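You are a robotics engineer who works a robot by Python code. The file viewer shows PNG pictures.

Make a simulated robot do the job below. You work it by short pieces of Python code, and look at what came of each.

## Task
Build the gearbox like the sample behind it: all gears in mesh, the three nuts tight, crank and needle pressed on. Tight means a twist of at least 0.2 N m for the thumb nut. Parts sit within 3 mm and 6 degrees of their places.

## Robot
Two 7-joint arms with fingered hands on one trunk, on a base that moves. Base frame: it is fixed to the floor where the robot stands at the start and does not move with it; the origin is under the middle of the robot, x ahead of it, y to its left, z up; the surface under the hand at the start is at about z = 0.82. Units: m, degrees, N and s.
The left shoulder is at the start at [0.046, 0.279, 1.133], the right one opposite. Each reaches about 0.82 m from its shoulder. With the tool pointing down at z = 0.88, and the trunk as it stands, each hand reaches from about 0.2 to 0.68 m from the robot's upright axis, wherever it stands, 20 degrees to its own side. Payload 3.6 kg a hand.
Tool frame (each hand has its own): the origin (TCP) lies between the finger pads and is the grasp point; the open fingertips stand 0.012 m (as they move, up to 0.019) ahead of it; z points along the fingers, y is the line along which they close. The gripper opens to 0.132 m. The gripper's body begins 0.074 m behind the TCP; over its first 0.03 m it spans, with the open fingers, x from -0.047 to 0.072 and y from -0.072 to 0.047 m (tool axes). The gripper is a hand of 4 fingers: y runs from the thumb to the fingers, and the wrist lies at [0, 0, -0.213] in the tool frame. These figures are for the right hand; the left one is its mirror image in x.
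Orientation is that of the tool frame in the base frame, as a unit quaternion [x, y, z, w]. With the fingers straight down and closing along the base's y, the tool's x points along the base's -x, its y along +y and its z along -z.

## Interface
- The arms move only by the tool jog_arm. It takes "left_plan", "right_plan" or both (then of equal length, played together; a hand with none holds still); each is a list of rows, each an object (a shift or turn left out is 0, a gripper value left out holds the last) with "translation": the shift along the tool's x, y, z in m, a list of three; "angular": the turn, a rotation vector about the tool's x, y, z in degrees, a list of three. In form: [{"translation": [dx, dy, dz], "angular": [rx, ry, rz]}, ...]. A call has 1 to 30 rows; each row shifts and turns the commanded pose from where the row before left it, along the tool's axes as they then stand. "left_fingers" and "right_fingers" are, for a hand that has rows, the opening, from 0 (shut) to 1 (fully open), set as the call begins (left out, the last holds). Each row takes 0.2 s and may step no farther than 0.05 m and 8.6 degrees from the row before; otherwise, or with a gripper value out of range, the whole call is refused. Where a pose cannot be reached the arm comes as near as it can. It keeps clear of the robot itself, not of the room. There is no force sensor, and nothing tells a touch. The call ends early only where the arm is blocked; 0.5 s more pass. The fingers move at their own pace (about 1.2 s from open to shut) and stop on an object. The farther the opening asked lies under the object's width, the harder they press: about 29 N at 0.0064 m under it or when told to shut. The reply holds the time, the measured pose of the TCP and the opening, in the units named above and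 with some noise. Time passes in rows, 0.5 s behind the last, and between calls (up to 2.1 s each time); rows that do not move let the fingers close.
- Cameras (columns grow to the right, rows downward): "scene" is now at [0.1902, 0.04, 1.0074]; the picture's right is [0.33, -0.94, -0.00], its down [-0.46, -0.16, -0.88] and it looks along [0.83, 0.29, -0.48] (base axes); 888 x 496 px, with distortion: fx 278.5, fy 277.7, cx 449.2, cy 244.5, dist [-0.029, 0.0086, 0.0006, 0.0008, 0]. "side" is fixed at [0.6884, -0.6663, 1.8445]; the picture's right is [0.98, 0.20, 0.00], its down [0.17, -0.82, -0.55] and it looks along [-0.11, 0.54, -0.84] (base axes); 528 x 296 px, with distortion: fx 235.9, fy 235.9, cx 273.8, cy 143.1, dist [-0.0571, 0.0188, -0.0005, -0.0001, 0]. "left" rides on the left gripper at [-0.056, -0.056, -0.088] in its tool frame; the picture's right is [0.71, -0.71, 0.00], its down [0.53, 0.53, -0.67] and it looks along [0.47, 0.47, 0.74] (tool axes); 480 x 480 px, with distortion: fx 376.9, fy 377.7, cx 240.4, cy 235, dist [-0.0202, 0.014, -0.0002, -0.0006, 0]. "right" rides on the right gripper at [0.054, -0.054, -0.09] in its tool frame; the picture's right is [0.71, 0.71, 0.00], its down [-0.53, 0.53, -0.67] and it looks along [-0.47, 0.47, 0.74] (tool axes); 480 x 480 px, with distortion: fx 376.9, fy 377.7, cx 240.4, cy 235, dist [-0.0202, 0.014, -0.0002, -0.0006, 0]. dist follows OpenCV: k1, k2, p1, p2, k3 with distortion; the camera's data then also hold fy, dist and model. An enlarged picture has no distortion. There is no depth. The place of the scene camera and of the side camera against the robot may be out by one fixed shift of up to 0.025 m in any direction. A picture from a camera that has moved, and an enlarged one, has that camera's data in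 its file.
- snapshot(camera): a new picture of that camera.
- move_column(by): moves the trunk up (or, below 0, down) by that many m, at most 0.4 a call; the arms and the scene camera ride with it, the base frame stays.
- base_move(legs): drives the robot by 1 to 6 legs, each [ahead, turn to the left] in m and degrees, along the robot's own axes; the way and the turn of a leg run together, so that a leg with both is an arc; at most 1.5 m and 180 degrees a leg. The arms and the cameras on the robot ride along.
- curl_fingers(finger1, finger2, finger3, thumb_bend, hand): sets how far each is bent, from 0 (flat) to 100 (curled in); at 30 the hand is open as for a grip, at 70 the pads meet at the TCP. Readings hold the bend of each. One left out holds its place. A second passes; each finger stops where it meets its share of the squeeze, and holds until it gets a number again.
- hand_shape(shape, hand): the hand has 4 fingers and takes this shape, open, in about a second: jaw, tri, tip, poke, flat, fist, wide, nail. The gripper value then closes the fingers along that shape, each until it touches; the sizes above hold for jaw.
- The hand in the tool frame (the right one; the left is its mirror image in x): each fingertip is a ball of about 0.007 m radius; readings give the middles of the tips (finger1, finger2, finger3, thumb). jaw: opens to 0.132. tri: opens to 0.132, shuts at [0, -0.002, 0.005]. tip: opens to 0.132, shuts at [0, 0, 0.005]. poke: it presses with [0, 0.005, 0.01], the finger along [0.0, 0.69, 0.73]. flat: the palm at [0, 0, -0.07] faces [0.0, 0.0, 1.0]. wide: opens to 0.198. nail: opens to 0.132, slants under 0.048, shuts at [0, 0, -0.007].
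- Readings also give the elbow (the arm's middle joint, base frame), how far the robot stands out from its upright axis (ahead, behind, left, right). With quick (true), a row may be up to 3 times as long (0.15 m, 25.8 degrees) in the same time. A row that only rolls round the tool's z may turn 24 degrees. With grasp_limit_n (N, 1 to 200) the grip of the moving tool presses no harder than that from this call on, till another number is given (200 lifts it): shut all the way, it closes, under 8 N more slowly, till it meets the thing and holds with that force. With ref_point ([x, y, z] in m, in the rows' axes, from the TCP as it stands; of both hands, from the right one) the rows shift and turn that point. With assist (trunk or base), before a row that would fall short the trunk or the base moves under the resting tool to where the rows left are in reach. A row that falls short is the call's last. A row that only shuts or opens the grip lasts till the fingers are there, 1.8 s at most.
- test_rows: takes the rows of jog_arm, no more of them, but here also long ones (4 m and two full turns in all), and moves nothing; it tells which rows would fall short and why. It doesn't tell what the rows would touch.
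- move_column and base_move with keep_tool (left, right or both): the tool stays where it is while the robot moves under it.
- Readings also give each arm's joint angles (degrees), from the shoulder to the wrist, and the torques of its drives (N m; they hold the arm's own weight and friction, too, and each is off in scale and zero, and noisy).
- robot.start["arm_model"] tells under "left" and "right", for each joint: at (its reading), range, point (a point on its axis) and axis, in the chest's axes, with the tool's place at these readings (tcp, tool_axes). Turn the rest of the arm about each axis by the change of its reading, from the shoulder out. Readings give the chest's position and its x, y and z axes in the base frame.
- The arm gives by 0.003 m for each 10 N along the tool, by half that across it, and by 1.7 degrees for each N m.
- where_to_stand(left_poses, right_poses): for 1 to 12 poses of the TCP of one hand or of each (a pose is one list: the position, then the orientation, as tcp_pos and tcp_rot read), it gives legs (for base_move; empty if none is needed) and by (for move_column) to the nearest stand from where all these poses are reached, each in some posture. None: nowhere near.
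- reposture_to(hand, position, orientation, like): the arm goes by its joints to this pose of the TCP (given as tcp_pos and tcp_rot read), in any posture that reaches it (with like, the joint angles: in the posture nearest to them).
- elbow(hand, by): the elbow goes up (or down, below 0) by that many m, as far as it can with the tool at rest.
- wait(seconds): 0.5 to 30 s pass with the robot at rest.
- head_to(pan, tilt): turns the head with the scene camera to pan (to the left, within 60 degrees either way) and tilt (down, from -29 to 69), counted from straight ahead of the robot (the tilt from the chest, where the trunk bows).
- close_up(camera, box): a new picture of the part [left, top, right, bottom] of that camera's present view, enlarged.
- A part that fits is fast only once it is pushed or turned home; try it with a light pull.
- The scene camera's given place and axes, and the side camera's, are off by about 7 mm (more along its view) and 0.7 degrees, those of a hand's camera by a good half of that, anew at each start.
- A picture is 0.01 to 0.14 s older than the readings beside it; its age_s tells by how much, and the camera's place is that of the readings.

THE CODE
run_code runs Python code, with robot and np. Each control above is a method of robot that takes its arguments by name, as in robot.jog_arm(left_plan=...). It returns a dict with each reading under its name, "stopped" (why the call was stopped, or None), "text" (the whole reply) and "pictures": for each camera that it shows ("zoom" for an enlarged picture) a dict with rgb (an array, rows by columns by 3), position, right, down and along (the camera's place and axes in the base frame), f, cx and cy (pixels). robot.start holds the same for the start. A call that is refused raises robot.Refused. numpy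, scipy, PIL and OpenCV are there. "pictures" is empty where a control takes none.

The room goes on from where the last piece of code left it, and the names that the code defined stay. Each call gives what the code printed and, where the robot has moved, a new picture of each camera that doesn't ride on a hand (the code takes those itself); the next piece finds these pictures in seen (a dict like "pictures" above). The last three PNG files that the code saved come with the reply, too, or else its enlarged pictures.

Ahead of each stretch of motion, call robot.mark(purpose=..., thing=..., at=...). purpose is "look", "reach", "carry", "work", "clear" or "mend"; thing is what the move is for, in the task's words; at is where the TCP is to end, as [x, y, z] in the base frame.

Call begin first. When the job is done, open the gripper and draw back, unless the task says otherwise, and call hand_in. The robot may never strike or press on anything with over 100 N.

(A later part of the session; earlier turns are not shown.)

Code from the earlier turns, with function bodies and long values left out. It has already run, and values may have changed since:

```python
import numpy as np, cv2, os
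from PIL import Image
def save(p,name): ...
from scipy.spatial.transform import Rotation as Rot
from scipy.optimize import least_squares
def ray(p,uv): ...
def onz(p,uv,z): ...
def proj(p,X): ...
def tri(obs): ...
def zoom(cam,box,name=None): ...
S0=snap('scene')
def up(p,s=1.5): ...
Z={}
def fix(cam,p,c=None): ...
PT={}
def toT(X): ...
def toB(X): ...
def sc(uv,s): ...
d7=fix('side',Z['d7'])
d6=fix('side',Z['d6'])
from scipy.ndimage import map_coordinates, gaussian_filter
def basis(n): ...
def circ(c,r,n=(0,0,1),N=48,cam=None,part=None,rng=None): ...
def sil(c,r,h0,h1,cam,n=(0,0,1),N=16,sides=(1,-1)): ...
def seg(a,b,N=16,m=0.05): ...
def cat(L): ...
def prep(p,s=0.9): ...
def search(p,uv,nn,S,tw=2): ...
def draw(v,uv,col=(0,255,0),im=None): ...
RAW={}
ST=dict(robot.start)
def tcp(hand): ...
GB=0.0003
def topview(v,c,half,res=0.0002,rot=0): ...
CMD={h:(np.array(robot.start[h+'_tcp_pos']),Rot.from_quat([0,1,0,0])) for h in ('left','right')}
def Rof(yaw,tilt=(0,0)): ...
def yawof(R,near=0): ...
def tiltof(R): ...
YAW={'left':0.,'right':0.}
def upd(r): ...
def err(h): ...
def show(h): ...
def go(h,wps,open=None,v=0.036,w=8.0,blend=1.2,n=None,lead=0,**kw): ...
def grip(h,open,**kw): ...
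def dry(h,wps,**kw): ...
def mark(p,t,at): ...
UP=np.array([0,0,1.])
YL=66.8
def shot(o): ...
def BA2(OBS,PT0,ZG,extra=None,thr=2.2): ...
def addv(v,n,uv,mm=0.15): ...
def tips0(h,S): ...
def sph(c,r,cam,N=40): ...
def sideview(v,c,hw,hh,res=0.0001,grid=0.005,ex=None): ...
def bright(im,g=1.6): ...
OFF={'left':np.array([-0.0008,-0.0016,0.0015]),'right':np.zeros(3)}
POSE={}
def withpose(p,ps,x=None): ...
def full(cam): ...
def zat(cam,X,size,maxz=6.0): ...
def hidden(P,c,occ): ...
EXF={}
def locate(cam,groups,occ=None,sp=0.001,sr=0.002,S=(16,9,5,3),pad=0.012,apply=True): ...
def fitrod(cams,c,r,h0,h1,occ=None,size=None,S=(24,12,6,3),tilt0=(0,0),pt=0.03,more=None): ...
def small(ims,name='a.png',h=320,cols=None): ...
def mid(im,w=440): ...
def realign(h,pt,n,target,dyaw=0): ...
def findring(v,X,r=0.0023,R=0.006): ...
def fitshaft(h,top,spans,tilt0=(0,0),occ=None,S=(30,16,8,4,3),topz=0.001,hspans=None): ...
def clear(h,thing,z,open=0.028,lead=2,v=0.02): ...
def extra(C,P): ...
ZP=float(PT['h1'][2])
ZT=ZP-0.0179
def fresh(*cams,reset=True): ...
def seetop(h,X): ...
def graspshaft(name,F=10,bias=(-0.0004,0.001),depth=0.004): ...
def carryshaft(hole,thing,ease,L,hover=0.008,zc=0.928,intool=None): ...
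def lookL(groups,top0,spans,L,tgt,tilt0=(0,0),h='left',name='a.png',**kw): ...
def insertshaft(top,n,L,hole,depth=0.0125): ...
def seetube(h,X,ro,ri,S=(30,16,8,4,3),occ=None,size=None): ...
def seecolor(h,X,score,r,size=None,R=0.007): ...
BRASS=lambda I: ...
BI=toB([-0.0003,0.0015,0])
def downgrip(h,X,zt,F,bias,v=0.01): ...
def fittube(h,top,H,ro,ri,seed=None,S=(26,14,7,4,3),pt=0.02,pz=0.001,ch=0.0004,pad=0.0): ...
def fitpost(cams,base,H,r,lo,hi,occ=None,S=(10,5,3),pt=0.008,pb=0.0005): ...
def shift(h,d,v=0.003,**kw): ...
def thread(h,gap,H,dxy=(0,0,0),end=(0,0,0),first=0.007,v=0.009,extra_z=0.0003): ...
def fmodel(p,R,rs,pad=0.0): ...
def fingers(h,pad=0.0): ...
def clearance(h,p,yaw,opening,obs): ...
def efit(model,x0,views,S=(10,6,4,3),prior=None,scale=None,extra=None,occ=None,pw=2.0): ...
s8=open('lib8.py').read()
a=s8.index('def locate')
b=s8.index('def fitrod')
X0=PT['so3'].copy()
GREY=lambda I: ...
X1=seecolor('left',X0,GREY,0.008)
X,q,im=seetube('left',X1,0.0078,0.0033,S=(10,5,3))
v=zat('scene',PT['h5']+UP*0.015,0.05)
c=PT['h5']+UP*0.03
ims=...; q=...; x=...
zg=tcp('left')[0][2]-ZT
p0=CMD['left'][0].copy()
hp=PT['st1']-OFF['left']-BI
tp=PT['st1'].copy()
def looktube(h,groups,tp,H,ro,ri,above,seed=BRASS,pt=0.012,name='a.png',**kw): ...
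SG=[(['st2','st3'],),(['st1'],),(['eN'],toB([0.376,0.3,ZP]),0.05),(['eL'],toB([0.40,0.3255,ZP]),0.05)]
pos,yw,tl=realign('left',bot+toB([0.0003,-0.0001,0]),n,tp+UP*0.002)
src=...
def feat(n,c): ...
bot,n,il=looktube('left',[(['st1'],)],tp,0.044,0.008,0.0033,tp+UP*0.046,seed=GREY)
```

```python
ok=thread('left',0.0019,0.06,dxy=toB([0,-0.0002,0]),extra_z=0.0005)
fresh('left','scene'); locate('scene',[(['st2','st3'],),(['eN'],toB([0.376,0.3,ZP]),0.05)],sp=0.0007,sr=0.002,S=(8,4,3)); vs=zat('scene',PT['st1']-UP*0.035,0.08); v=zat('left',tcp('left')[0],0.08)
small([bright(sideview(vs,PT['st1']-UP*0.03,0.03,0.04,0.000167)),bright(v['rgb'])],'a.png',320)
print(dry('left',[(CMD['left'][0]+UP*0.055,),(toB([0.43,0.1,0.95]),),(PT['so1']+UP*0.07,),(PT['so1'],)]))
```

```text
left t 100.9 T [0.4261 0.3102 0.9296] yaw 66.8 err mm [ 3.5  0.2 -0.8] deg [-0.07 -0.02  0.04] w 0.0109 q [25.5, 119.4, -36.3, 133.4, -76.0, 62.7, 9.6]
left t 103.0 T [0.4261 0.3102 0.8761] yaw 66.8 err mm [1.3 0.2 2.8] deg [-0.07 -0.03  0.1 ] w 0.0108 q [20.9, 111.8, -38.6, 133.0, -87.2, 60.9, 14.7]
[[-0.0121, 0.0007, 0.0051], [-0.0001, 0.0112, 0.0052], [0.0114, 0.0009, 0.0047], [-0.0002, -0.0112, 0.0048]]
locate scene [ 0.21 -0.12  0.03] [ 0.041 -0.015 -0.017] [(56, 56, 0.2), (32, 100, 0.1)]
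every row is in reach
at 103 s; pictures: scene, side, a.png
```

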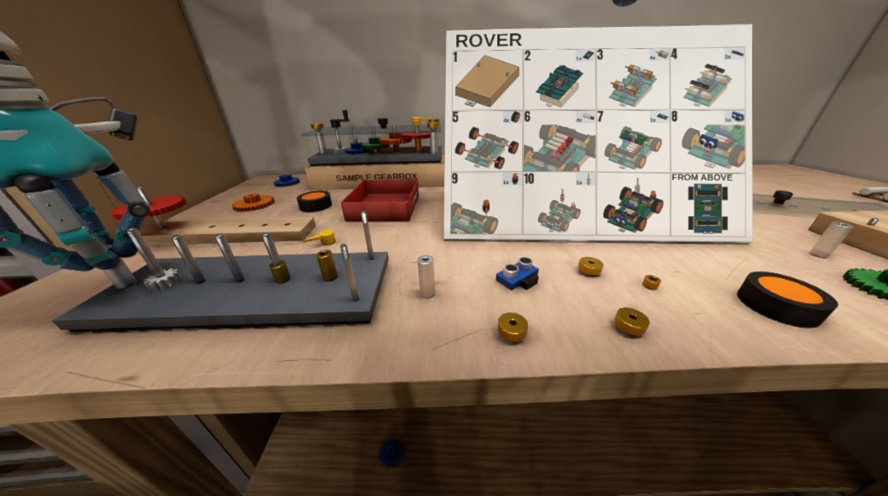

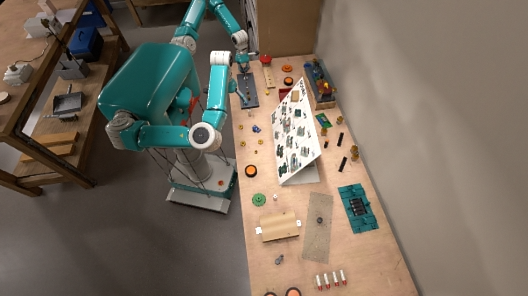

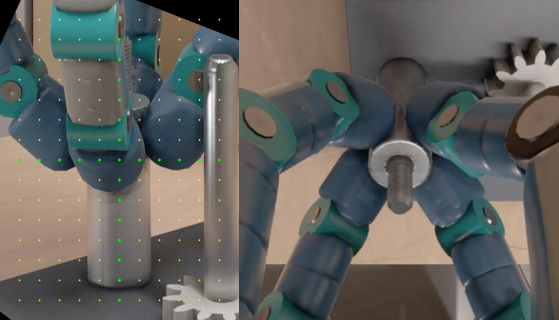

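```python
clear('left','silver sleeve',0.925,open=0.028,v=0.022)
mark('reach','blue gear',[*PT['blue'][:2],ZT+0.02])
go('left',[(toB([0.47,0.315,0.955]),YL+15,(0,0),0.032),(toB([0.655,0.335,0.965]),YL+90,None,0.034)],open=0.046)
fresh('left'); vo=zat('left',PT['orange'],0.1); save(RAW['left'],'b.png')
mark('look','room for the base under the bench',CMD['left'][0])
r=robot.head_to(pan=35,tilt=58); upd(r); fresh('scene'); Image.fromarray(bright(RAW['scene']['rgb'],1.8)).save('a.png')
```

```text
left t 108.8 T [0.655 0.335 0.965] yaw 156.8 err mm [ 3.7 -0.6  0.2] deg [0.14 0.09 0.36] w 0.0455 q [55.7, 77.1, -38.4, 71.9, -95.5, 100.6, 72.6]
at 110 s; pictures: scene, side, b.png, a.png
```

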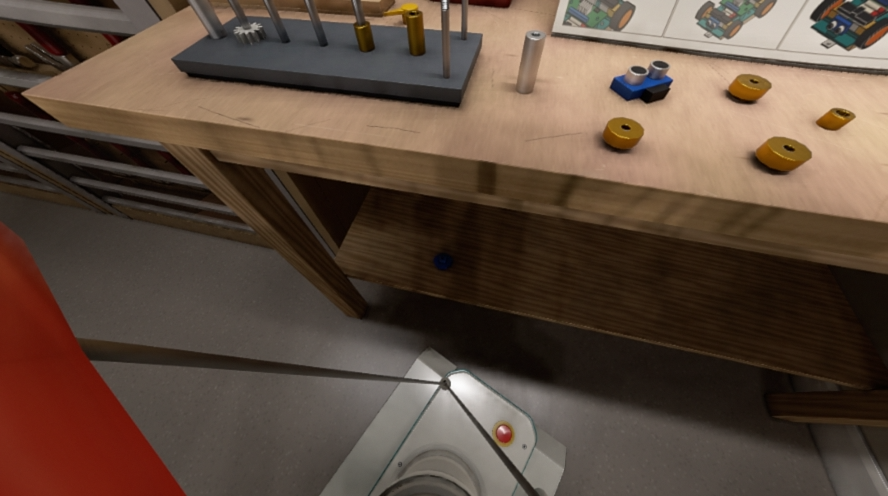

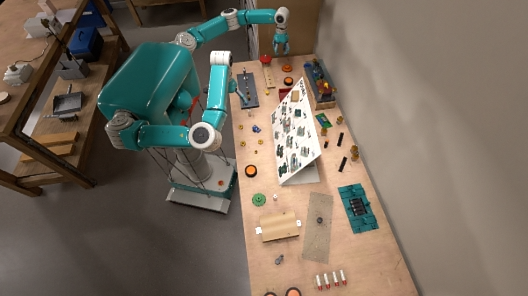

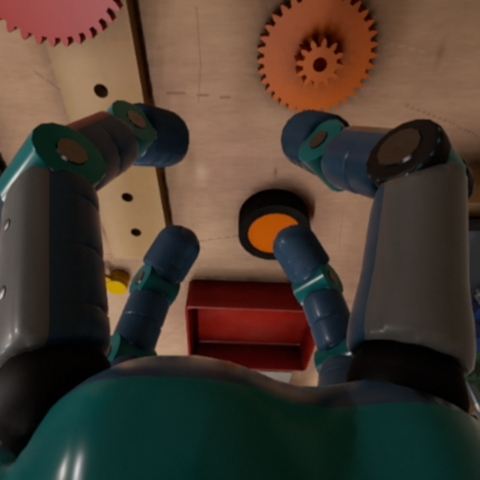

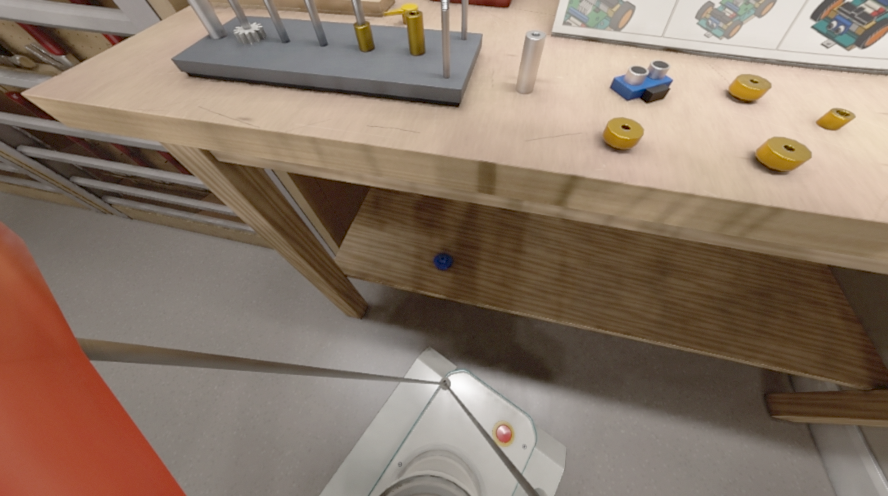

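```python
s=full('scene')
zb=zat('scene',onz(s,(443,262),0.26),0.12); 
I=zb['rgb'].astype(int); m=(I[...,2]-I[...,0]>12); yy,xx=np.nonzero(m); u=(xx.mean(),yy.mean())
X,e=tri([(zb,u),(fix('scene',zoom0:=dict(S0)),(392,452))]); print('gear',toT(X),e, 'by size',0.056*zb['f']/(xx.max()-xx.min()))
for z in (0.2,0.25,0.28): print('shelf',z,[toT(onz(s,u,z))[:2] for u in [(400,284),(600,325),(760,357),(336,260)]])
print('leg feet',[toT(onz(s,u,0))[:2] for u in [(349,316),(361,318),(368,309),(766,394),(774,418)]])
for z in (0.1,0.14): print('track',z,[onz(s,u,z)[:2] for u in [(430,348),(419,355),(566,446),(565,470)]])
for z in (0.22,0.26,0.3): print('body',z,[onz(s,u,z)[:2] for u in [(447,384),(455,371),(470,371),(528,417),(536,435)]])
print('rod',tri([(s,(447,384)),(d7,sc((641,197),2))]))
print('other bench',toT(onz(d6,sc((238,476),2),0)),toT(onz(d6,sc((325,133),2),0)))
Image.fromarray(topview(vo,[*PT['orange'][:2],ZT+0.008],0.048)).save('a.png')
```

```text
gear [0.569  0.1296 0.1498] [np.float64(0.0003019615524277367), np.float64(0.000301961552427698)] by size 0.8253309734513276
shelf 0.2 [array([0.4402, 0.227 ]), array([ 0.4444, -0.3442]), array([ 0.4487, -0.7435]), array([0.4732, 0.4506])]
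shelf 0.25 [array([0.4212, 0.212 ]), array([ 0.4251, -0.3217]), array([ 0.4291, -0.6948]), array([0.452 , 0.4209])]
shelf 0.28 [array([0.4097, 0.203 ]), array([ 0.4135, -0.3082]), array([ 0.4174, -0.6656]), array([0.4393, 0.4031])]
leg feet [array([0.3588, 0.4254]), array([0.3618, 0.3808]), array([0.3982, 0.3688]), array([ 0.4138, -0.9187]), array([ 0.3503, -0.9186])]
track 0.1 [array([0.2408, 0.2093]), array([0.2064, 0.2239]), array([ 0.2449, -0.2169]), array([ 0.1981, -0.2341])]
track 0.14 [array([0.2361, 0.2021]), array([0.2033, 0.216 ]), array([ 0.24  , -0.2044]), array([ 0.1954, -0.2208])]
body 0.22 [array([0.1833, 0.104 ]), array([0.2182, 0.1045]), array([0.2392, 0.0744]), array([ 0.2324, -0.0865]), array([ 0.2115, -0.1167])]
body 0.26 [array([0.181 , 0.1013]), array([0.214 , 0.1018]), array([0.2339, 0.0733]), array([ 0.2274, -0.079 ]), array([ 0.2077, -0.1075])]
body 0.3 [array([0.1786, 0.0986]), array([0.2098, 0.0991]), array([0.2285, 0.0722]), array([ 0.2224, -0.0714]), array([ 0.2038, -0.0983])]
rod (array([0.1825, 0.1031, 0.2356]), [np.float64(0.00018815377640576426), np.float64(0.00018815377640577044)])
other bench [-0.9632  0.155   0.    ] [-0.9659  2.0328  0.    ]
at 110 s; pictures: a.png
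```

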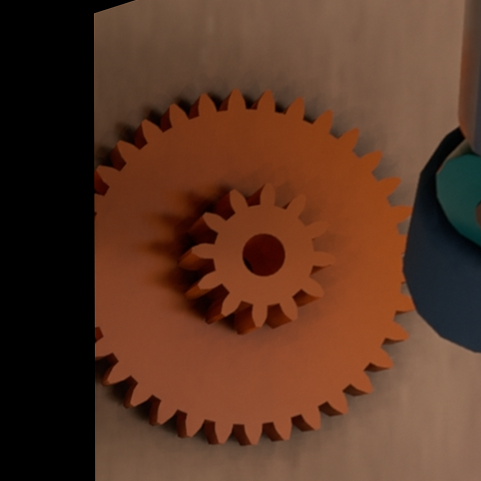

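```python
def plane(p,u1,u2):
    n=np.cross(ray(p,u1)[0],ray(p,u2)[0]); n/=np.linalg.norm(n); return n,n@p['position']
def at_z(A,B,z):
    return np.linalg.solve(np.array([A[0],B[0],UP]),[A[1],B[1],z])
d7=fix('side',Z['d7'])
for su in [(80,348),(535,496)]:
    for du in [(595,95),(548,128)]:
        A=plane(s,(447,384),su); B=plane(d7,sc((641,197),2),sc(du,2)); print(su,du,[at_z(A,B,z) for z in (0.5,0.8,0.95)])
fresh('side'); v=zoom('side',[140,70,250,190]); Image.fromarray(bright(up(v,2),1.3)).save('a.png')
```

```text
(80, 348) (595, 95) [array([0.1156, 0.1734, 0.5   ]), array([0.0573, 0.2233, 0.8   ]), array([0.0281, 0.2483, 0.95  ])]
(80, 348) (548, 128) [array([0.2093, 0.0122, 0.5   ]), array([ 0.2473, -0.1038,  0.8   ]), array([ 0.2664, -0.1618,  0.95  ])]
(535, 496) (595, 95) [array([0.1714, 0.1027, 0.5   ]), array([0.1574, 0.0965, 0.8   ]), array([0.1504, 0.0934, 0.95  ])]
(535, 496) (548, 128) [array([0.1551, 0.0386, 0.5   ]), array([ 0.1221, -0.0426,  0.8   ]), array([ 0.1056, -0.0833,  0.95  ])]
at 110 s; pictures: a.png
```

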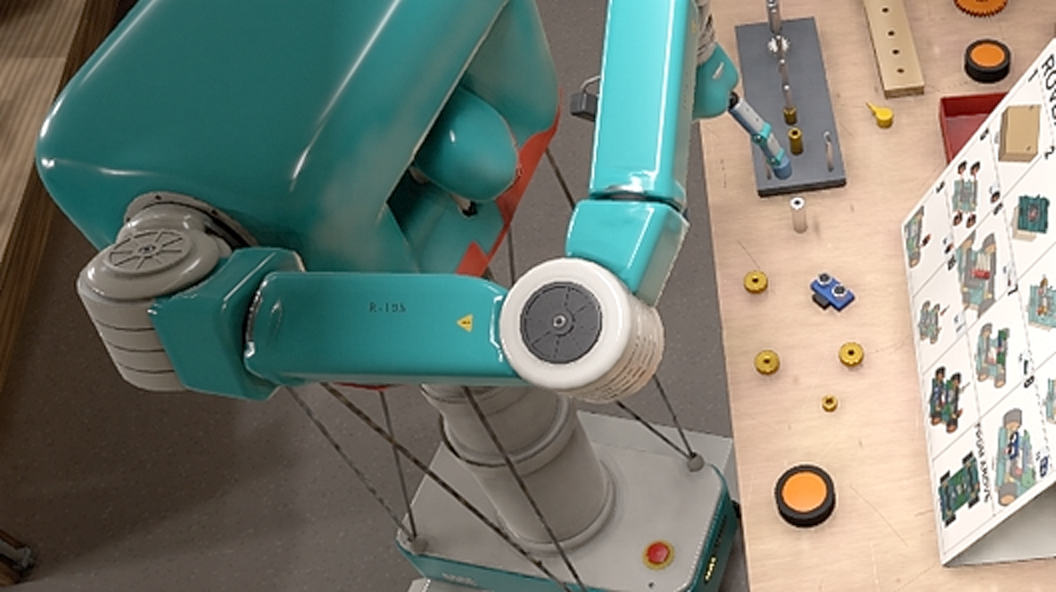

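```python
PT['orange']=np.array([*(PT['orange']+toB([-0.0052,-0.0028,0]))[:2],ZT+0.02])
mark('reach','blue gear',[*PT['blue'][:2],ZT+0.02])
r=robot.head_to(pan=32,tilt=27); upd(r)
r=robot.base_move(legs=[[0.065,0],[0,-34]],keep_tool='left'); upd(r); print(r['text'])
show('left')
```

```text
t: 118.3
left_tcp_pos: [0.4909, 0.5521, 0.9648]
left_tcp_rot: [0.98, -0.201, -0.001, -0.004]
left_grip_width: 0.0455
left_shape: jaw
left_bend: [56.0, 56.0, 56.0, 56.0]
left_fingertips: [[-0.0297, 0.0, 0.005], [-0.0002, 0.0306, 0.0049], [0.0305, 0.0, 0.0054], [-0.0007, -0.0305, 0.0053]]
left_joint angles: [37.7, 146.7, -87.5, 110.7, -47.1, 51.7, 54.3]
left_joint torques: [-0.75, 9.09, 2.94, -2.63, -0.08, 0.02, 0.02]
left_elbow: [0.2646, 0.4762, 1.342]
right_tcp_pos: [0.3849, -0.1566, 1.067]
right_tcp_rot: [0.249, 0.969, 0.0, 0.002]
right_grip_width: 0.1317
right_shape: jaw
right_bend: [30.0, 30.0, 30.0, 30.0]
right_fingertips: [[0.0725, 0.0004, 0.005], [-0.0005, 0.072, 0.0053], [-0.0713, 0.0003, 0.0051], [-0.0008, -0.0737, 0.0047]]
right_joint angles: [91.5, 21.3, -47.3, 100.4, 95.3, -115.1, 8.2]
right_joint torques: [17.63, 6.97, 4.96, 0.32, 0.15, -0.11, 0.05]
right_elbow: [0.2645, -0.3892, 1.1595]
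trunk travel left (down, up): [-0.4, 0.276]
robot x, y, heading: [0.0778, 0.0252, -29.0]
stands out: [0.434, 0.26, 0.735, 0.351]
chest position: [0.0869, 0.018, 1.1236]
chest axes: [[0.8752, -0.4822, -0.0385], [0.4825, 0.8759, 0.0], [0.0337, -0.0186, 0.9993]]
head pan, tilt: [32.0, 26.9]
cut short: leg 2
left t 118.3 T [0.655 0.335 0.965] yaw 156.8 err mm [ 7.4 -2.4 -0.2] deg [0.47 0.02 0.02] w 0.0455 q [37.7, 146.7, -87.5, 110.7, -47.1, 51.7, 54.3]
at 118 s; pictures: scene, side
```

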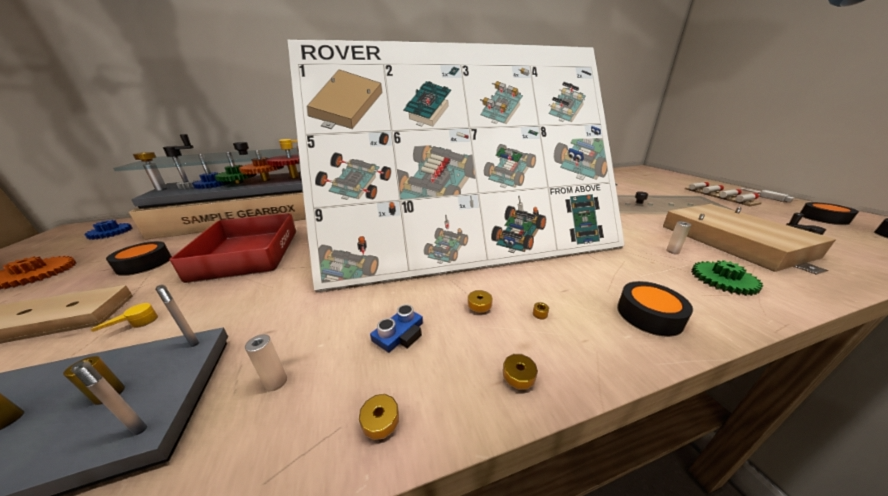

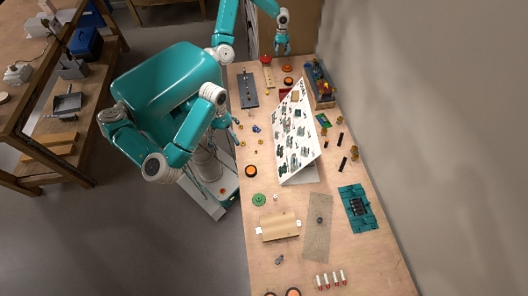

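```python
def rebase(h,near=None):
    p,R=tcp(h); YAW[h]=yawof(R,YAW[h] if near is None else near); CMD[h]=(p.copy(),Rof(YAW[h],tiltof(R)))
rebase('left'); rebase('right',-29)
fresh('scene','left')
i1=locate('scene',[(['st2'],),(['st3'],),(['eR'],toB([0.43,0.0417,ZP]),0.1),(['eF'],toB([0.48,0.1,ZP]),0.08)],sp=0.003,sr=0.005,S=(40,25,12,6,3),pad=0.02)
small([mid(i,600) for i in i1],'b.png',220)
wp=[([*(PT['blue']+toB([-0.04,0,0]))[:2],0.95],YL+90,(0,0),0.03),([*(PT['blue']+toB([-0.004,-0.002,0]))[:2],ZT+0.075],None,None,0.02)]
print(dry('left',wp+[([*PT['blue'][:2],ZT+0.02],)]))
go('left',wp)
fresh('left'); v=zat('left',[*PT['blue'][:2],ZT+0.012],0.085)
small([bright(v['rgb']),bright(RAW['left']['rgb']),bright(topview(v,[*PT['blue'][:2],ZT+0.009],0.04,0.000167))],'a.png',400)
```

```text
locate scene [-1.77  0.79  0.32] [0.094 0.181 0.049] [(28, 28, 0.23), (27, 28, 0.44), (29, 30, 0.06), (39, 100, 0.03)]
every row is in reach
left t 120.9 T [0.8424 0.337  0.8948] yaw 156.8 err mm [ 0.8 -1.4 -0.6] deg [ 0.38  0.16 -0.12] w 0.0455 q [35.4, 108.9, -79.4, 57.4, -46.3, 66.3, 45.2]
at 121 s; pictures: scene, side, b.png, a.png
```

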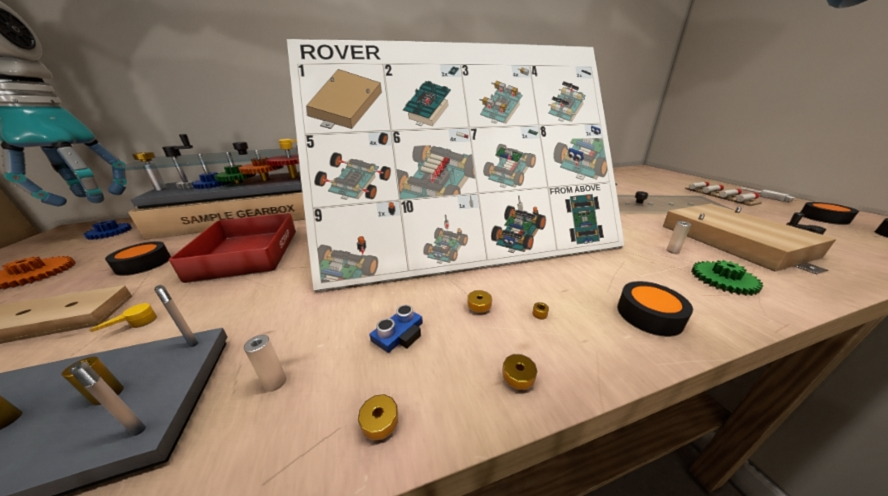

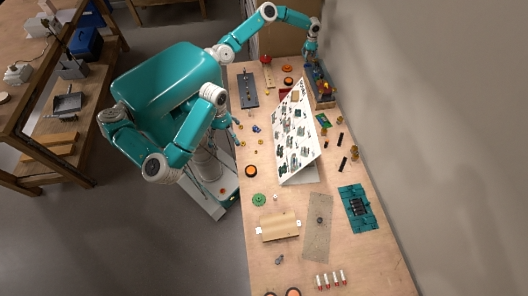

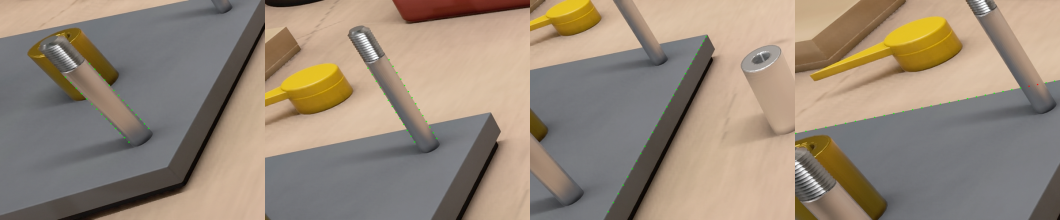

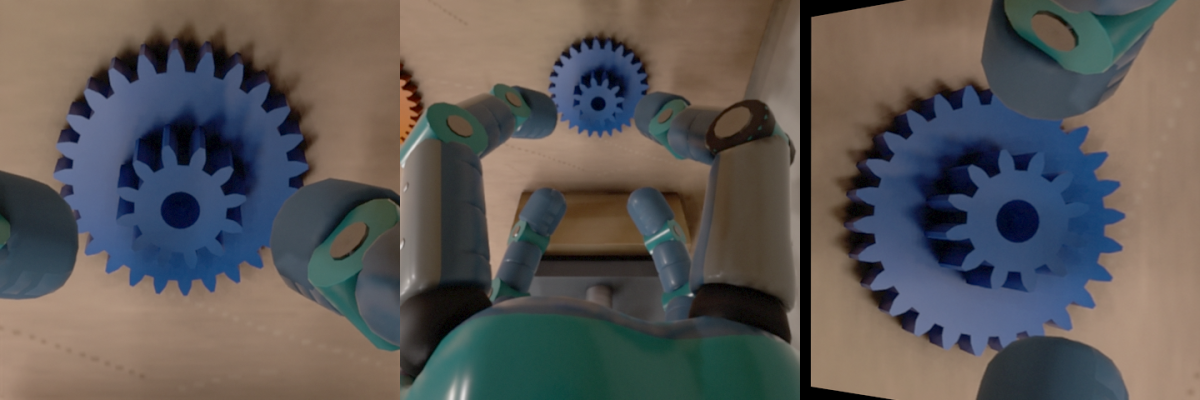

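```python
src='''
def gpts(c,N,ph,n=(0,0,1),gb=None,fr=(-0.3,0.2,0.65)):
    gb=GB if gb is None else gb; m=0.002
    e1,e2,n=basis(n); rp=m*N/2; rb=rp*np.cos(np.radians(20)); inv=lambda a:np.tan(a)-a
    def half(r): return (np.pi/2/N-gb/(2*rp))+inv(np.radians(20))-inv(np.arccos(np.minimum(rb/r,1)))
    P=[];T=[]; a0=ph+2*np.pi*np.arange(N)/N
    for s in (1,-1):
        for r in rp+m*np.array(fr):
            a=a0+s*half(r); b=a0+s*half(r+1e-5)
            p=r*(np.outer(np.cos(a),e1)+np.outer(np.sin(a),e2)); q=(r+1e-5)*(np.outer(np.cos(b),e1)+np.outer(np.sin(b),e2))
            P.append(p); T.append((q-p)/np.linalg.norm(q-p,axis=1)[:,None])
    a=a0+np.pi/N; P.append((rp-1.25*m)*(np.outer(np.cos(a),e1)+np.outer(np.sin(a),e2))); T.append(-np.outer(np.sin(a),e1)+np.outer(np.cos(a),e2))
    return np.array(c)+np.vstack(P),np.vstack(T)
def escore(v,P,T,vis=None,k=1.5):
    F=prep(v); uv=proj(v,P); t=proj(v,P+1e-4*T)-uv; t/=np.linalg.norm(t,axis=1)[:,None]; nn=np.c_[t[:,1],-t[:,0]]*k
    g=np.sqrt(sum((map_coordinates(F[...,c],[uv[:,1]+nn[:,1],uv[:,0]+nn[:,0]],order=1,mode='nearest')-map_coordinates(F[...,c],[uv[:,1]-nn[:,1],uv[:,0]-nn[:,0]],order=1,mode='nearest'))**2 for c in range(3)))
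    g=np.sqrt(g); return (g*vis).sum()/max(vis.sum(),1) if vis is not None else g.mean()
def gearscan(v,c,N,occ=None,R=0.0,step=0.0004,n=(0,0,1),nph=14):
    best=(-1,); gg=np.arange(-R,R+1e-9,step) if R else [0.]; sc=[]
    for ph in np.arange(nph)*2*np.pi/N/nph:
        P,T=gpts(c,N,ph,n); vis=~hidden(P,v['position'],occ) if occ else None; b=0
        for dx in gg:
            for dy in gg:
                s=escore(v,P+[dx,dy,0],T,vis); b=max(b,s)
                if s>best[0]: best=(s,np.array(c)+[dx,dy,0],ph)
        sc.append(b)
    return best[1],best[2],round(best[0]/np.median(sc),2)
def wrap(a,p): return (a+p/2)%p-p/2
def seegear(h,c,N,hw=0.0085,hp=0.02,R=0.004,free=False):
    """compound gear lying flat; c: centre of its underside"""
    F=fingers(h,0.001); v=zat(h,c+UP*0.012,0.002*(N+2)+0.02); top=c+UP*hp
    g=gaussian_filter(v['rgb'].astype(float).sum(2),1.5); gg=np.arange(-R,R+1e-9,0.0003); G=np.array([[a,b,0] for a in gg for b in gg])+top
    def f(rr):
        O=circ([0,0,0],rr,N=24)[0]; uv=proj(v,(G[:,None,:]+O[None]).reshape(-1,3)); return np.sqrt(map_coordinates(g,[uv[:,1],uv[:,0]],order=1,mode='nearest')).reshape(len(G),-1).mean(1)
    top=G[np.argmax(f(0.005)-f(0.0035))]; c=top-UP*hp
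    _,pp,q1=gearscan(v,top,12,F); cw,pw_,q2=gearscan(v,c+UP*hw,N,F+[(c+UP*0.012,c+UP*0.013,0.0145)],R=0.0008)
    def model(x,i,v):
        cc=c+[x[0],x[1],0]; return cat([gpts(cc+UP*x[4],N,x[2],gb=x[6]),gpts(cc+UP*x[5],12,x[3],gb=x[6]),circ(cc+UP*x[5],0.00425,N=24)])
    x,q,ims=efit(model,[0,0,pw_,pp,hw,hp,GB],[v],S=(5,3,2),prior=[.003,.003,.1,.1,.002 if free else .0003,.0001,.0003 if free else .00002],scale=[1e-3,1e-3,.03,.03,1e-3,1e-3,1e-4],occ=F)
    print('gear',q1,q2,q,'hw %.2f gb %.2f'%(x[4]*1000,x[6]*1000),'wheel %.2f pinion %.2f'%(np.degrees(x[2]),np.degrees(x[3])))
    return c+[x[0],x[1],0],x[2],x[3],ims[0]
GB=0.0004
'''
open('lib16.py','w').write(src); exec(src)
cb,phw,php,im=seegear('left',np.array([*(PT['blue']+toB([-0.003,0.002,0]))[:2],ZT]),26,free=True)
print(toT(cb),toT(cb-tcp('left')[0])*1000); Image.fromarray(cv2.resize(im,None,fx=1.5,fy=1.5)).save('a.png')
```

```text
gear 2.21 1.92 [(234, 290, 0.63)] hw 7.86 gb 0.74 wheel 3.02 pinion 3.03
[0.8422 0.3406 0.8198] [ -0.3074   5.1997 -74.3741]
at 121 s; pictures: a.png
```

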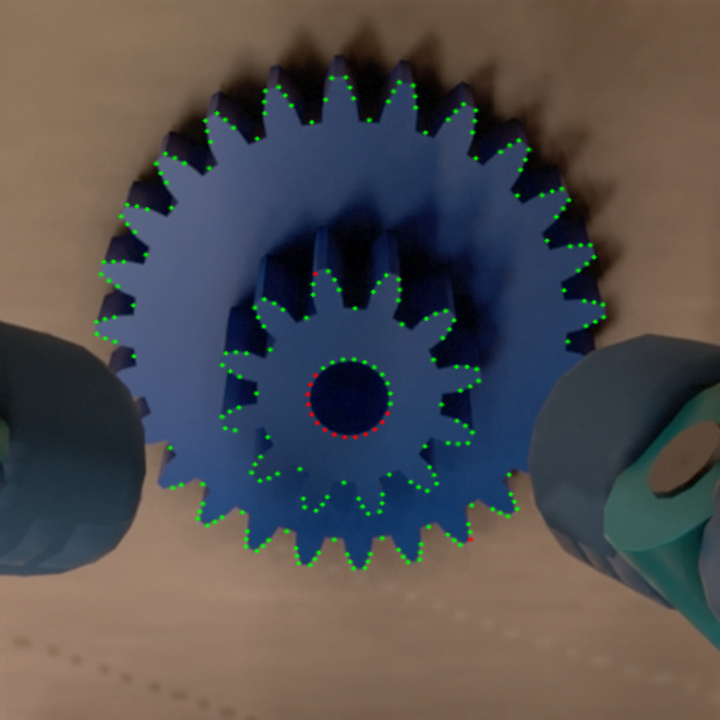

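```python
GB=0.00074
def rz(a,v): return Rot.from_euler('z',a,degrees=True).apply(v)
def gripgear(h,c,php,bias,F=15,zt=0.021,pref=None):
    pref=YAW[h] if pref is None else pref
    yw=pref+wrap(np.degrees(php)+15-pref,30); e=err(h)[1][2]*0.5
    pT=tcp(h)[0]; p0=CMD[h][0].copy(); d=c+UP*zt-rz(yw-(YL if h=='left' else YR),bias)-pT
    go(h,[(p0+d*[1,1,0.6],yw-e,None,0.016),(p0+d,None,None,0.008)],quiet=True)
    grip(h,0,grasp_limit_n=F); print(ST[h+'_fingertips'])
YR=-23.2
gripgear('left',cb,php,BI,pref=160)
fresh('left'); va=zat('left',cb+UP*0.014,0.075)
mark('carry','blue gear',PT['h2']+UP*0.021)
p0=CMD['left'][0].copy()
go('left',[(p0+UP*0.012,None,None,0.006),(p0+UP*0.07+toB([-0.01,0,0]),None,None,0.025),(toB([0.70,0.32,0.96]),140,None,0.03)])
fresh('left','scene'); pT=tcp('left')[0]; vb=zat('left',pT-UP*0.007,0.075); vs=zat('scene',pT-UP*0.01,0.07)
small([bright(va['rgb']),bright(vb['rgb']),bright(sideview(vs,pT-UP*0.01,0.035,0.03,0.00015))],'a.png',400)
```

```text
left t 124.5 T [0.8435 0.3428 0.8415] yaw 168.1 err mm [ 1.3 -1.4 -1.2] deg [-0.01 -0.11 -0.02] w 0.0264 q [31.4, 103.0, -81.6, 53.5, -41.7, 60.9, 53.1]
[[-0.0173, -0.0002, 0.001], [0.0002, 0.0167, 0.0046], [0.0174, 0.0007, 0.0012], [0.0003, -0.0156, 0.0052]]
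left t 127.6 T [0.7  0.32 0.96] yaw 140.0 err mm [ 1.2 -1.4  0.5] deg [ 0.07 -0.15 -0.24] w 0.0265 q [39.0, 140.1, -84.7, 103.1, -48.1, 55.4, 39.5]
at 128 s; pictures: scene, side, a.png
```

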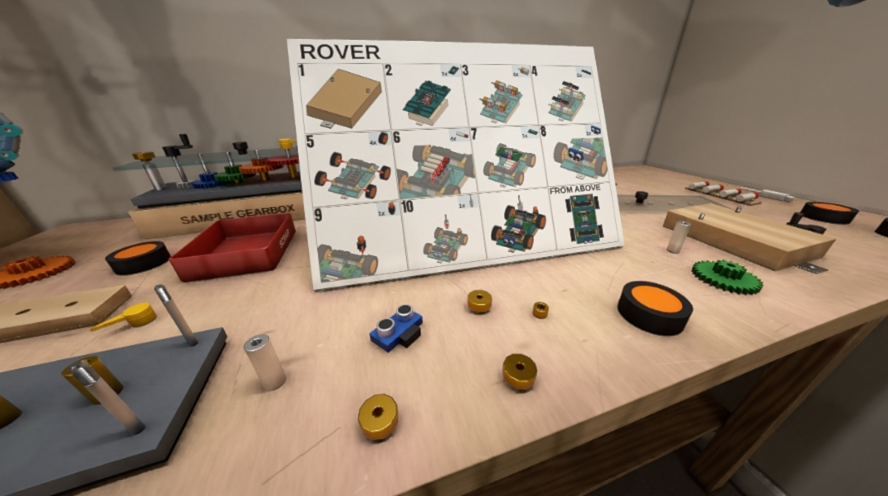

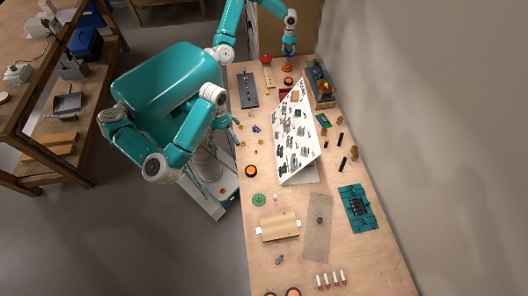

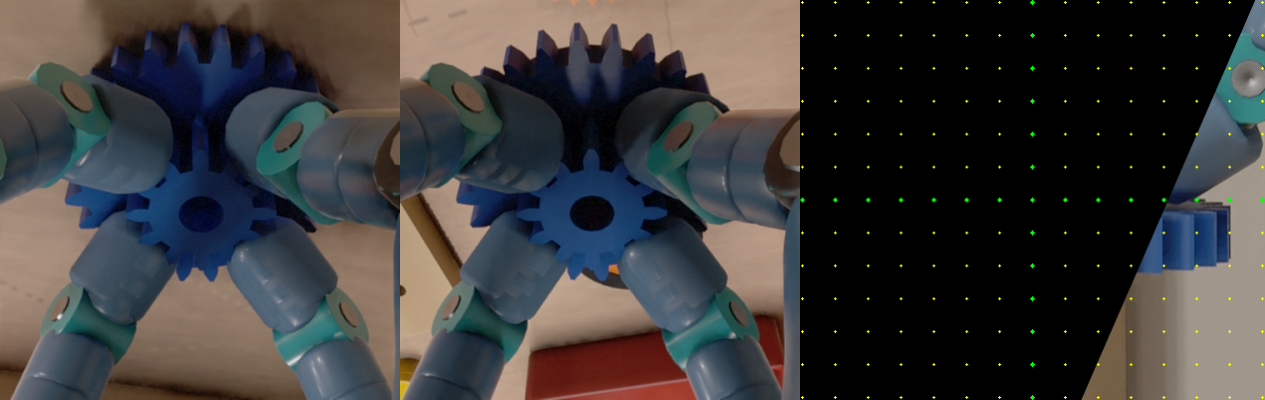

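```python
r=robot.base_move(legs=[[0,42]],keep_tool='left'); upd(r); show('left')
print({k:ST[k] for k in ['robot x, y, heading','stopped','right_tcp_pos','left_elbow','head pan, tilt']}, [k for k in r if 'short' in k]); print(toT([*ST['robot x, y, heading'][:2],0]))
rebase('left'); rebase('right',13)
fresh('scene','left')
EXF['SO1']=lambda c: sil(PT['st1']-UP*0.06,0.008,0.003,0.041,c,N=14)
EXF['T1']=lambda c: sil(PT['st1'],0.0029,-0.003,-0.012,c,N=8)
i1=locate('scene',[(['st2'],),(['st3'],),(['eR'],toB([0.43,0.0417,ZP]),0.1),(['eN'],toB([0.376,0.2,ZP]),0.08),(['SO1'],)],sp=0.003,sr=0.005,S=(40,25,12,6,3),pad=0.02)
small([mid(i,500) for i in i1],'b.png',220)
```

```text
left t 134.6 T [0.7  0.32 0.96] yaw 140.0 err mm [6.  0.2 0.7] deg [0.04 0.11 0.01] w 0.026 q [71.9, 62.3, -52.9, 61.0, -96.5, 98.8, 49.2]
{'robot x, y, heading': [0.0913, -0.0175, 13.2], 'stopped': None, 'right_tcp_pos': [0.4305, 0.0968, 1.0684], 'left_elbow': [0.2506, 0.525, 1.136], 'head pan, tilt': [32.0, 26.9]} []
[ 0.0782 -0.0502  0.    ]
locate scene [ 4.29  0.67 -0.01] [-0.02   0.048  0.001] [(28, 28, 0.22), (28, 28, 0.32), (16, 30, 1.49), (74, 100, 0.08), (28, 28, 0.23)]
at 135 s; pictures: scene, side, b.png
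```

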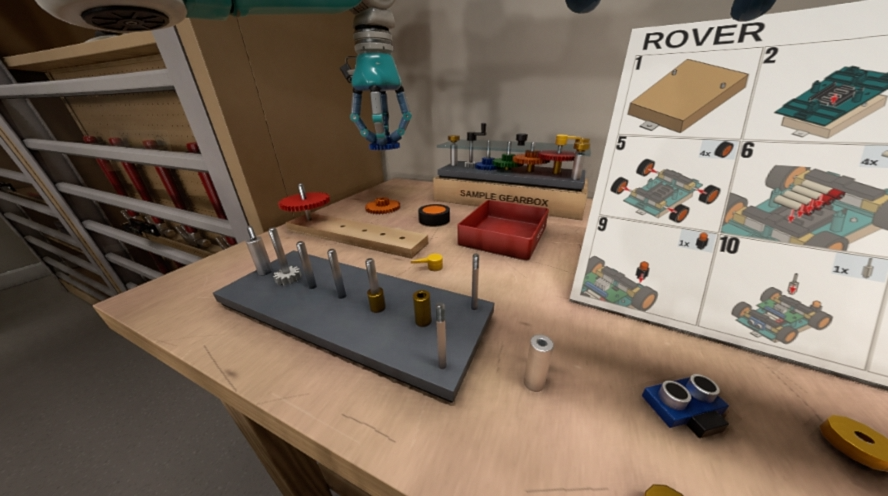

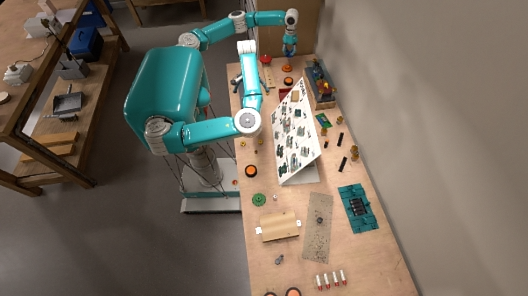

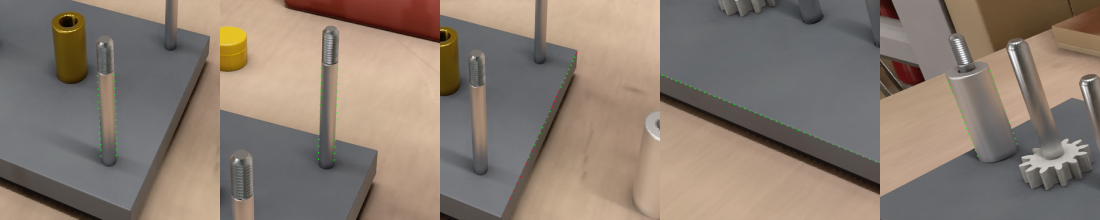

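```python
src='''
def seepinion(cams,c,N=12,occ=None,size=0.05,R=0.0008,pxy=0.0008,ph0=None):
    """top face of a gear ring at c on the plate: phase"""
    views=[zat(k,c,size) for k in cams]
    if ph0 is None: c,ph,s=gearscan(views[0],c,N,occ,R=R)
    else: ph,s=ph0,0
    x,q,ims=efit(lambda x,i,v:gpts(c+[x[0],x[1],x[3]],N,x[2]),[0,0,ph,0],views,S=(6,4,2.5),prior=[pxy,pxy,.1,.0004],scale=[1e-3,1e-3,.03,1e-3],occ=occ)
    print('ring',s,q,'phase %.2f'%np.degrees(x[2]),'dz %.2f'%(x[3]*1000)); return c+[x[0],x[1],x[3]],x[2],[mid(i,500) for i in ims]
def meshphase(c1,ph1,N1,c2,N2):
    al=np.arctan2(c2[1]-c1[1],c2[0]-c1[0]); return al+np.pi+(np.pi-N1*(ph1-al))/N2
def heldgear(h,c,N,phw,dph,scene=True,pz=0.0015,pt=0.03,R=0.003,S=(8,5,3,2),occ=None,n0=(0,0)):
    """c: guess of the underside's centre; dph: pinion phase minus wheel phase"""
    F=fingers(h,0.0005)+(occ or []); v=zat(h,c+UP*0.013,0.002*(N+2)+0.012); top=c+UP*0.02
    top,pp,q1=gearscan(v,top,12,F,R=R,step=0.0006,nph=10); c=top-UP*0.02
    phw=phw+wrap(pp-(phw+dph),np.pi/6)
    views=[v]+([zat('scene',c+UP*0.008,0.002*(N+2)*0.75+0.01)] if scene else [])
    def model(x,i,v):
        n=np.array([x[4],x[5],1]); n/=np.linalg.norm(n); t=top+x[:3]; W=gpts(t-n*0.012,N,x[3],n)
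        d=np.array(v['position'])-t; d[2]=0; d/=np.linalg.norm(d); rel=gpts([0,0,0],N,phw)[0]; k=(rel@d>-0.001*N*(0.25 if i==0 else 0.1))|(np.abs(rel@np.cross(d,UP))>0.017)
        W=(W[0][k],W[1][k])
        if i==0: return cat([W,gpts(t,12,x[3]+dph,n),circ(t,0.00412,n,N=24)])
        return cat([W,gpts(t,12,x[3]+dph,n)])
    x,q,ims=efit(model,[0,0,0,phw,*n0],views,S=S,prior=[.003,.003,pz,.1,pt,pt],scale=[1e-3]*3+[.03,.02,.02],occ=F)
    n=np.array([x[4],x[5],1]); n/=np.linalg.norm(n); t=top+x[:3]
    print('held',q1,q,'top-tcp',(toT(t-tcp(h)[0])*1000).round(2),'lean',np.degrees(toT(n))[:2].round(2),'phase %.2f'%np.degrees(x[3]))
    return t-n*0.02,n,x[3],[mid(i,560) for i in ims]
'''
open('lib17.py','w').write(src); exec(src)
cW,phW,i1=seepinion(['scene'],PT['h1']+UP*0.0098,occ=[(PT['h1']+UP*0.014,PT['h1']+UP*0.06,0.0045)])
print(toT(cW-PT['h1'])*1000)
dph=php-phw; pT=tcp('left')[0]
cb2,n,ph2,i2=heldgear('left',pT-UP*0.0205+rz(YAW['left']-YL,BI),26,phw+np.radians(YAW['left']-168.1),dph,scene=False)
print(np.degrees(phw+np.radians(YAW['left']-168.1))); small(i1+i2,'a.png',440)
```

```text
ring 1.8 [(74, 84, 0.36)] phase 21.58 dz 0.07
[-0.315  -0.7563  9.8745]
held 1.54 [(117, 247, 0.52)] top-tcp [ 0.4   1.58 -1.  ] lean [0.7  0.17] phase -25.11
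-25.061277601900272
at 135 s; pictures: a.png
```

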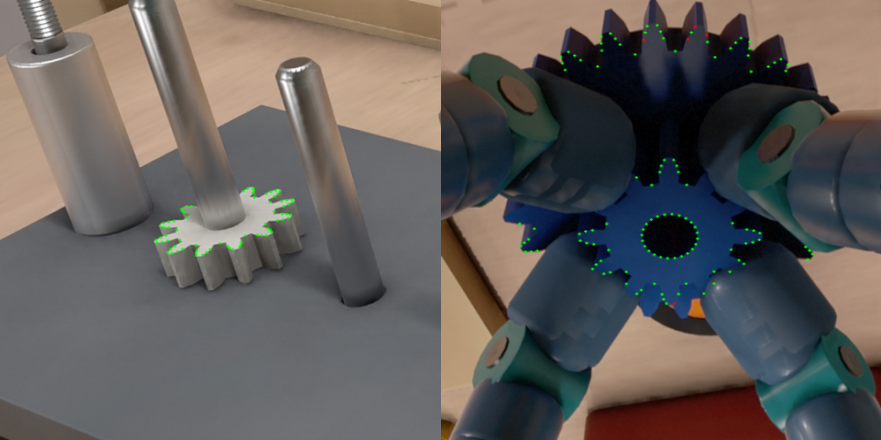

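```python
tgt=meshphase(PT['h1'],phW,12,PT['h2'],26); dy=np.degrees(tgt-ph2); yw=YL+wrap(YAW['left']+dy-YL,360/26); print(yw)
ph2=ph2+np.radians(yw-YAW['left'])
hp=PT['h2']-toB([0.003,0,0])-rz(yw-YL,toB([0,0.0008,0]))
wp=[([*(hp+toB([0.02,0,0]))[:2],0.95],yw,(0,0),0.03),([*hp[:2],0.94],None,None,0.012),([*hp[:2],ZP+0.062+0.021],None,None,0.008)]
go('left',wp)
EXF['A']=lambda c: sil(PT['h2'],0.004,0.003,0.045,c,N=14)
EXF['B']=lambda c: sil(PT['h3'],0.004,0.003,0.045,c,N=14)
EXF['Wp']=lambda c: gpts(PT['h1']+UP*0.0099,12,phW)
SG=[(['st2'],),(['st3'],),(['eN'],toB([0.376,0.2,ZP]),0.08),(['SO1'],),(['eL'],toB([0.39,0.3255,ZP]),0.04)]
fresh('scene','left'); F=fingers('left')
i1=locate('scene',SG,sp=0.003,sr=0.003,S=(40,25,12,6,3),pad=0.02,occ=F)
pT=tcp('left')[0]; G=[(pT-UP*0.017,pT-UP*0.0171,0.0)]
Image.fromarray(bright(RAW['left']['rgb'])).save('a.png')
vs=zat('scene',PT['h2']+UP*0.045,0.11); Image.fromarray(bright(sideview(vs,PT['h2']+UP*0.055,0.04,0.03,0.000125))).save('b.png')
```

```text
62.359530764701205
left t 138.5 T [0.4251 0.2311 0.9207] yaw 62.4 err mm [ 0.2  2.6 -1. ] deg [-0.08  0.35 -0.1 ] w 0.0262 q [48.1, 88.6, -44.5, 139.8, -88.0, 86.5, 22.7]
locate scene [ 4.58  0.82 -0.25] [-0.06   0.052 -0.   ] [(25, 28, 0.12), (28, 28, 0.23), (74, 100, 0.11), (27, 28, 0.42), (22, 30, 0.34)]
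at 139 s; pictures: scene, side, a.png, b.png
```

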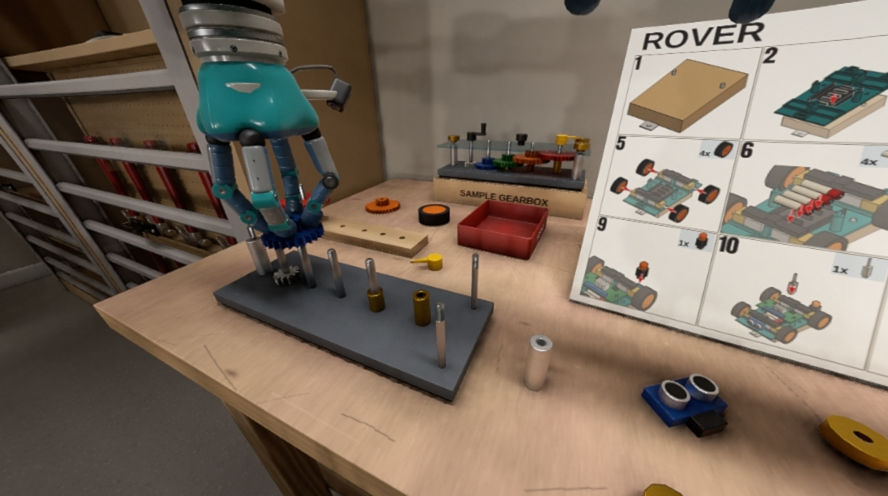

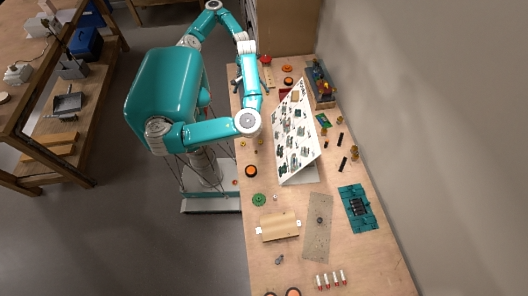

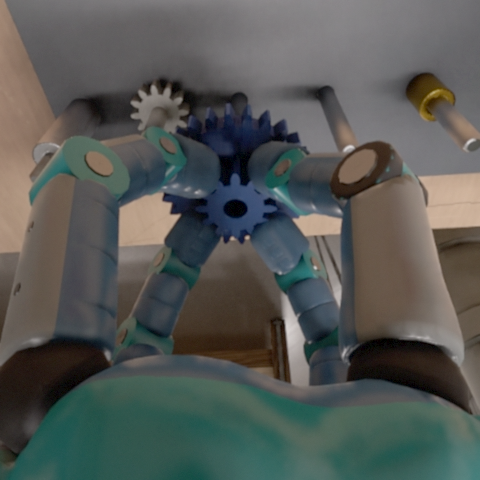

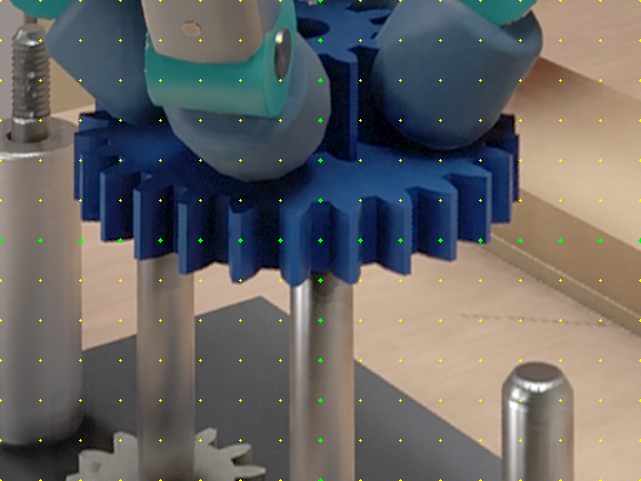

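```python
def disc(c,r,t=0.005):
    a=np.linspace(0,2*np.pi,13); L=[]
    for rr in np.arange(r-t+0.001,0,-1.4*t):
        P=np.array(c)+np.c_[rr*np.cos(a),rr*np.sin(a),0*a]; L+=[(P[i],P[i+1],t) for i in range(12)]
    return L
EXF['M']=lambda c: cat([sil(PT['h4'],0.0075,0.002,0.018,c,N=10),circ(PT['h4']+UP*0.0004,0.0075,cam=c,part='near',N=32)])
G=disc(pT-UP*0.017,0.029); OW=[(PT['h1']+UP*0.014,PT['h1']+UP*0.06,0.0045)]
il=locate('left',[(['Wp'],),(['B'],),(['M'],),(['eL'],toB([0.44,0.3255,ZP]),0.06),(['eN'],toB([0.376,0.10,ZP]),0.08)],occ=F+G+OW,sp=0.002,sr=0.0015,S=(40,20,10,5,3))
tp,ip=fitpost(['scene','left'],PT['h2'],0.055,0.004,0.002,0.051,occ=F+G)
c0=tcp('left')[0]+(POSE['left'][0]-fix('left',RAW['left'])['position'])-UP*0.0208+rz(YAW['left']-YL,toB([0,0.0015,0]))
cb2,n,ph2,i2=heldgear('left',c0,26,ph2,dph)
print('bottom-target',toT(cb2-tp)*1000,'phase error',wrap(np.degrees(ph2-tgt),360/26))
small(il+ip[1:],'a.png',200); small(i2,'b.png',440)
```

```text
locate left [-0.53 -0.19  0.65] [-0.01   0.009  0.083] [(40, 84, 0.49), (22, 28, 0.78), (13, 36, 1.4), (6, 30, 1.47), (12, 100, 0.1)]
post [(56, 60, 0.3), (0, 60, None)] base [ 0.18 -0.17] top [ 0.07 -0.11]
held 1.64 [(113, 247, 0.6), (113, 226, 0.57)] top-tcp [-1.02 -0.37 -0.25] lean [ 0.14 -0.25] phase -102.49
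bottom-target [-3.0182  1.3875  6.7239] phase error 0.2707859435388009
at 139 s; pictures: a.png, b.png
```

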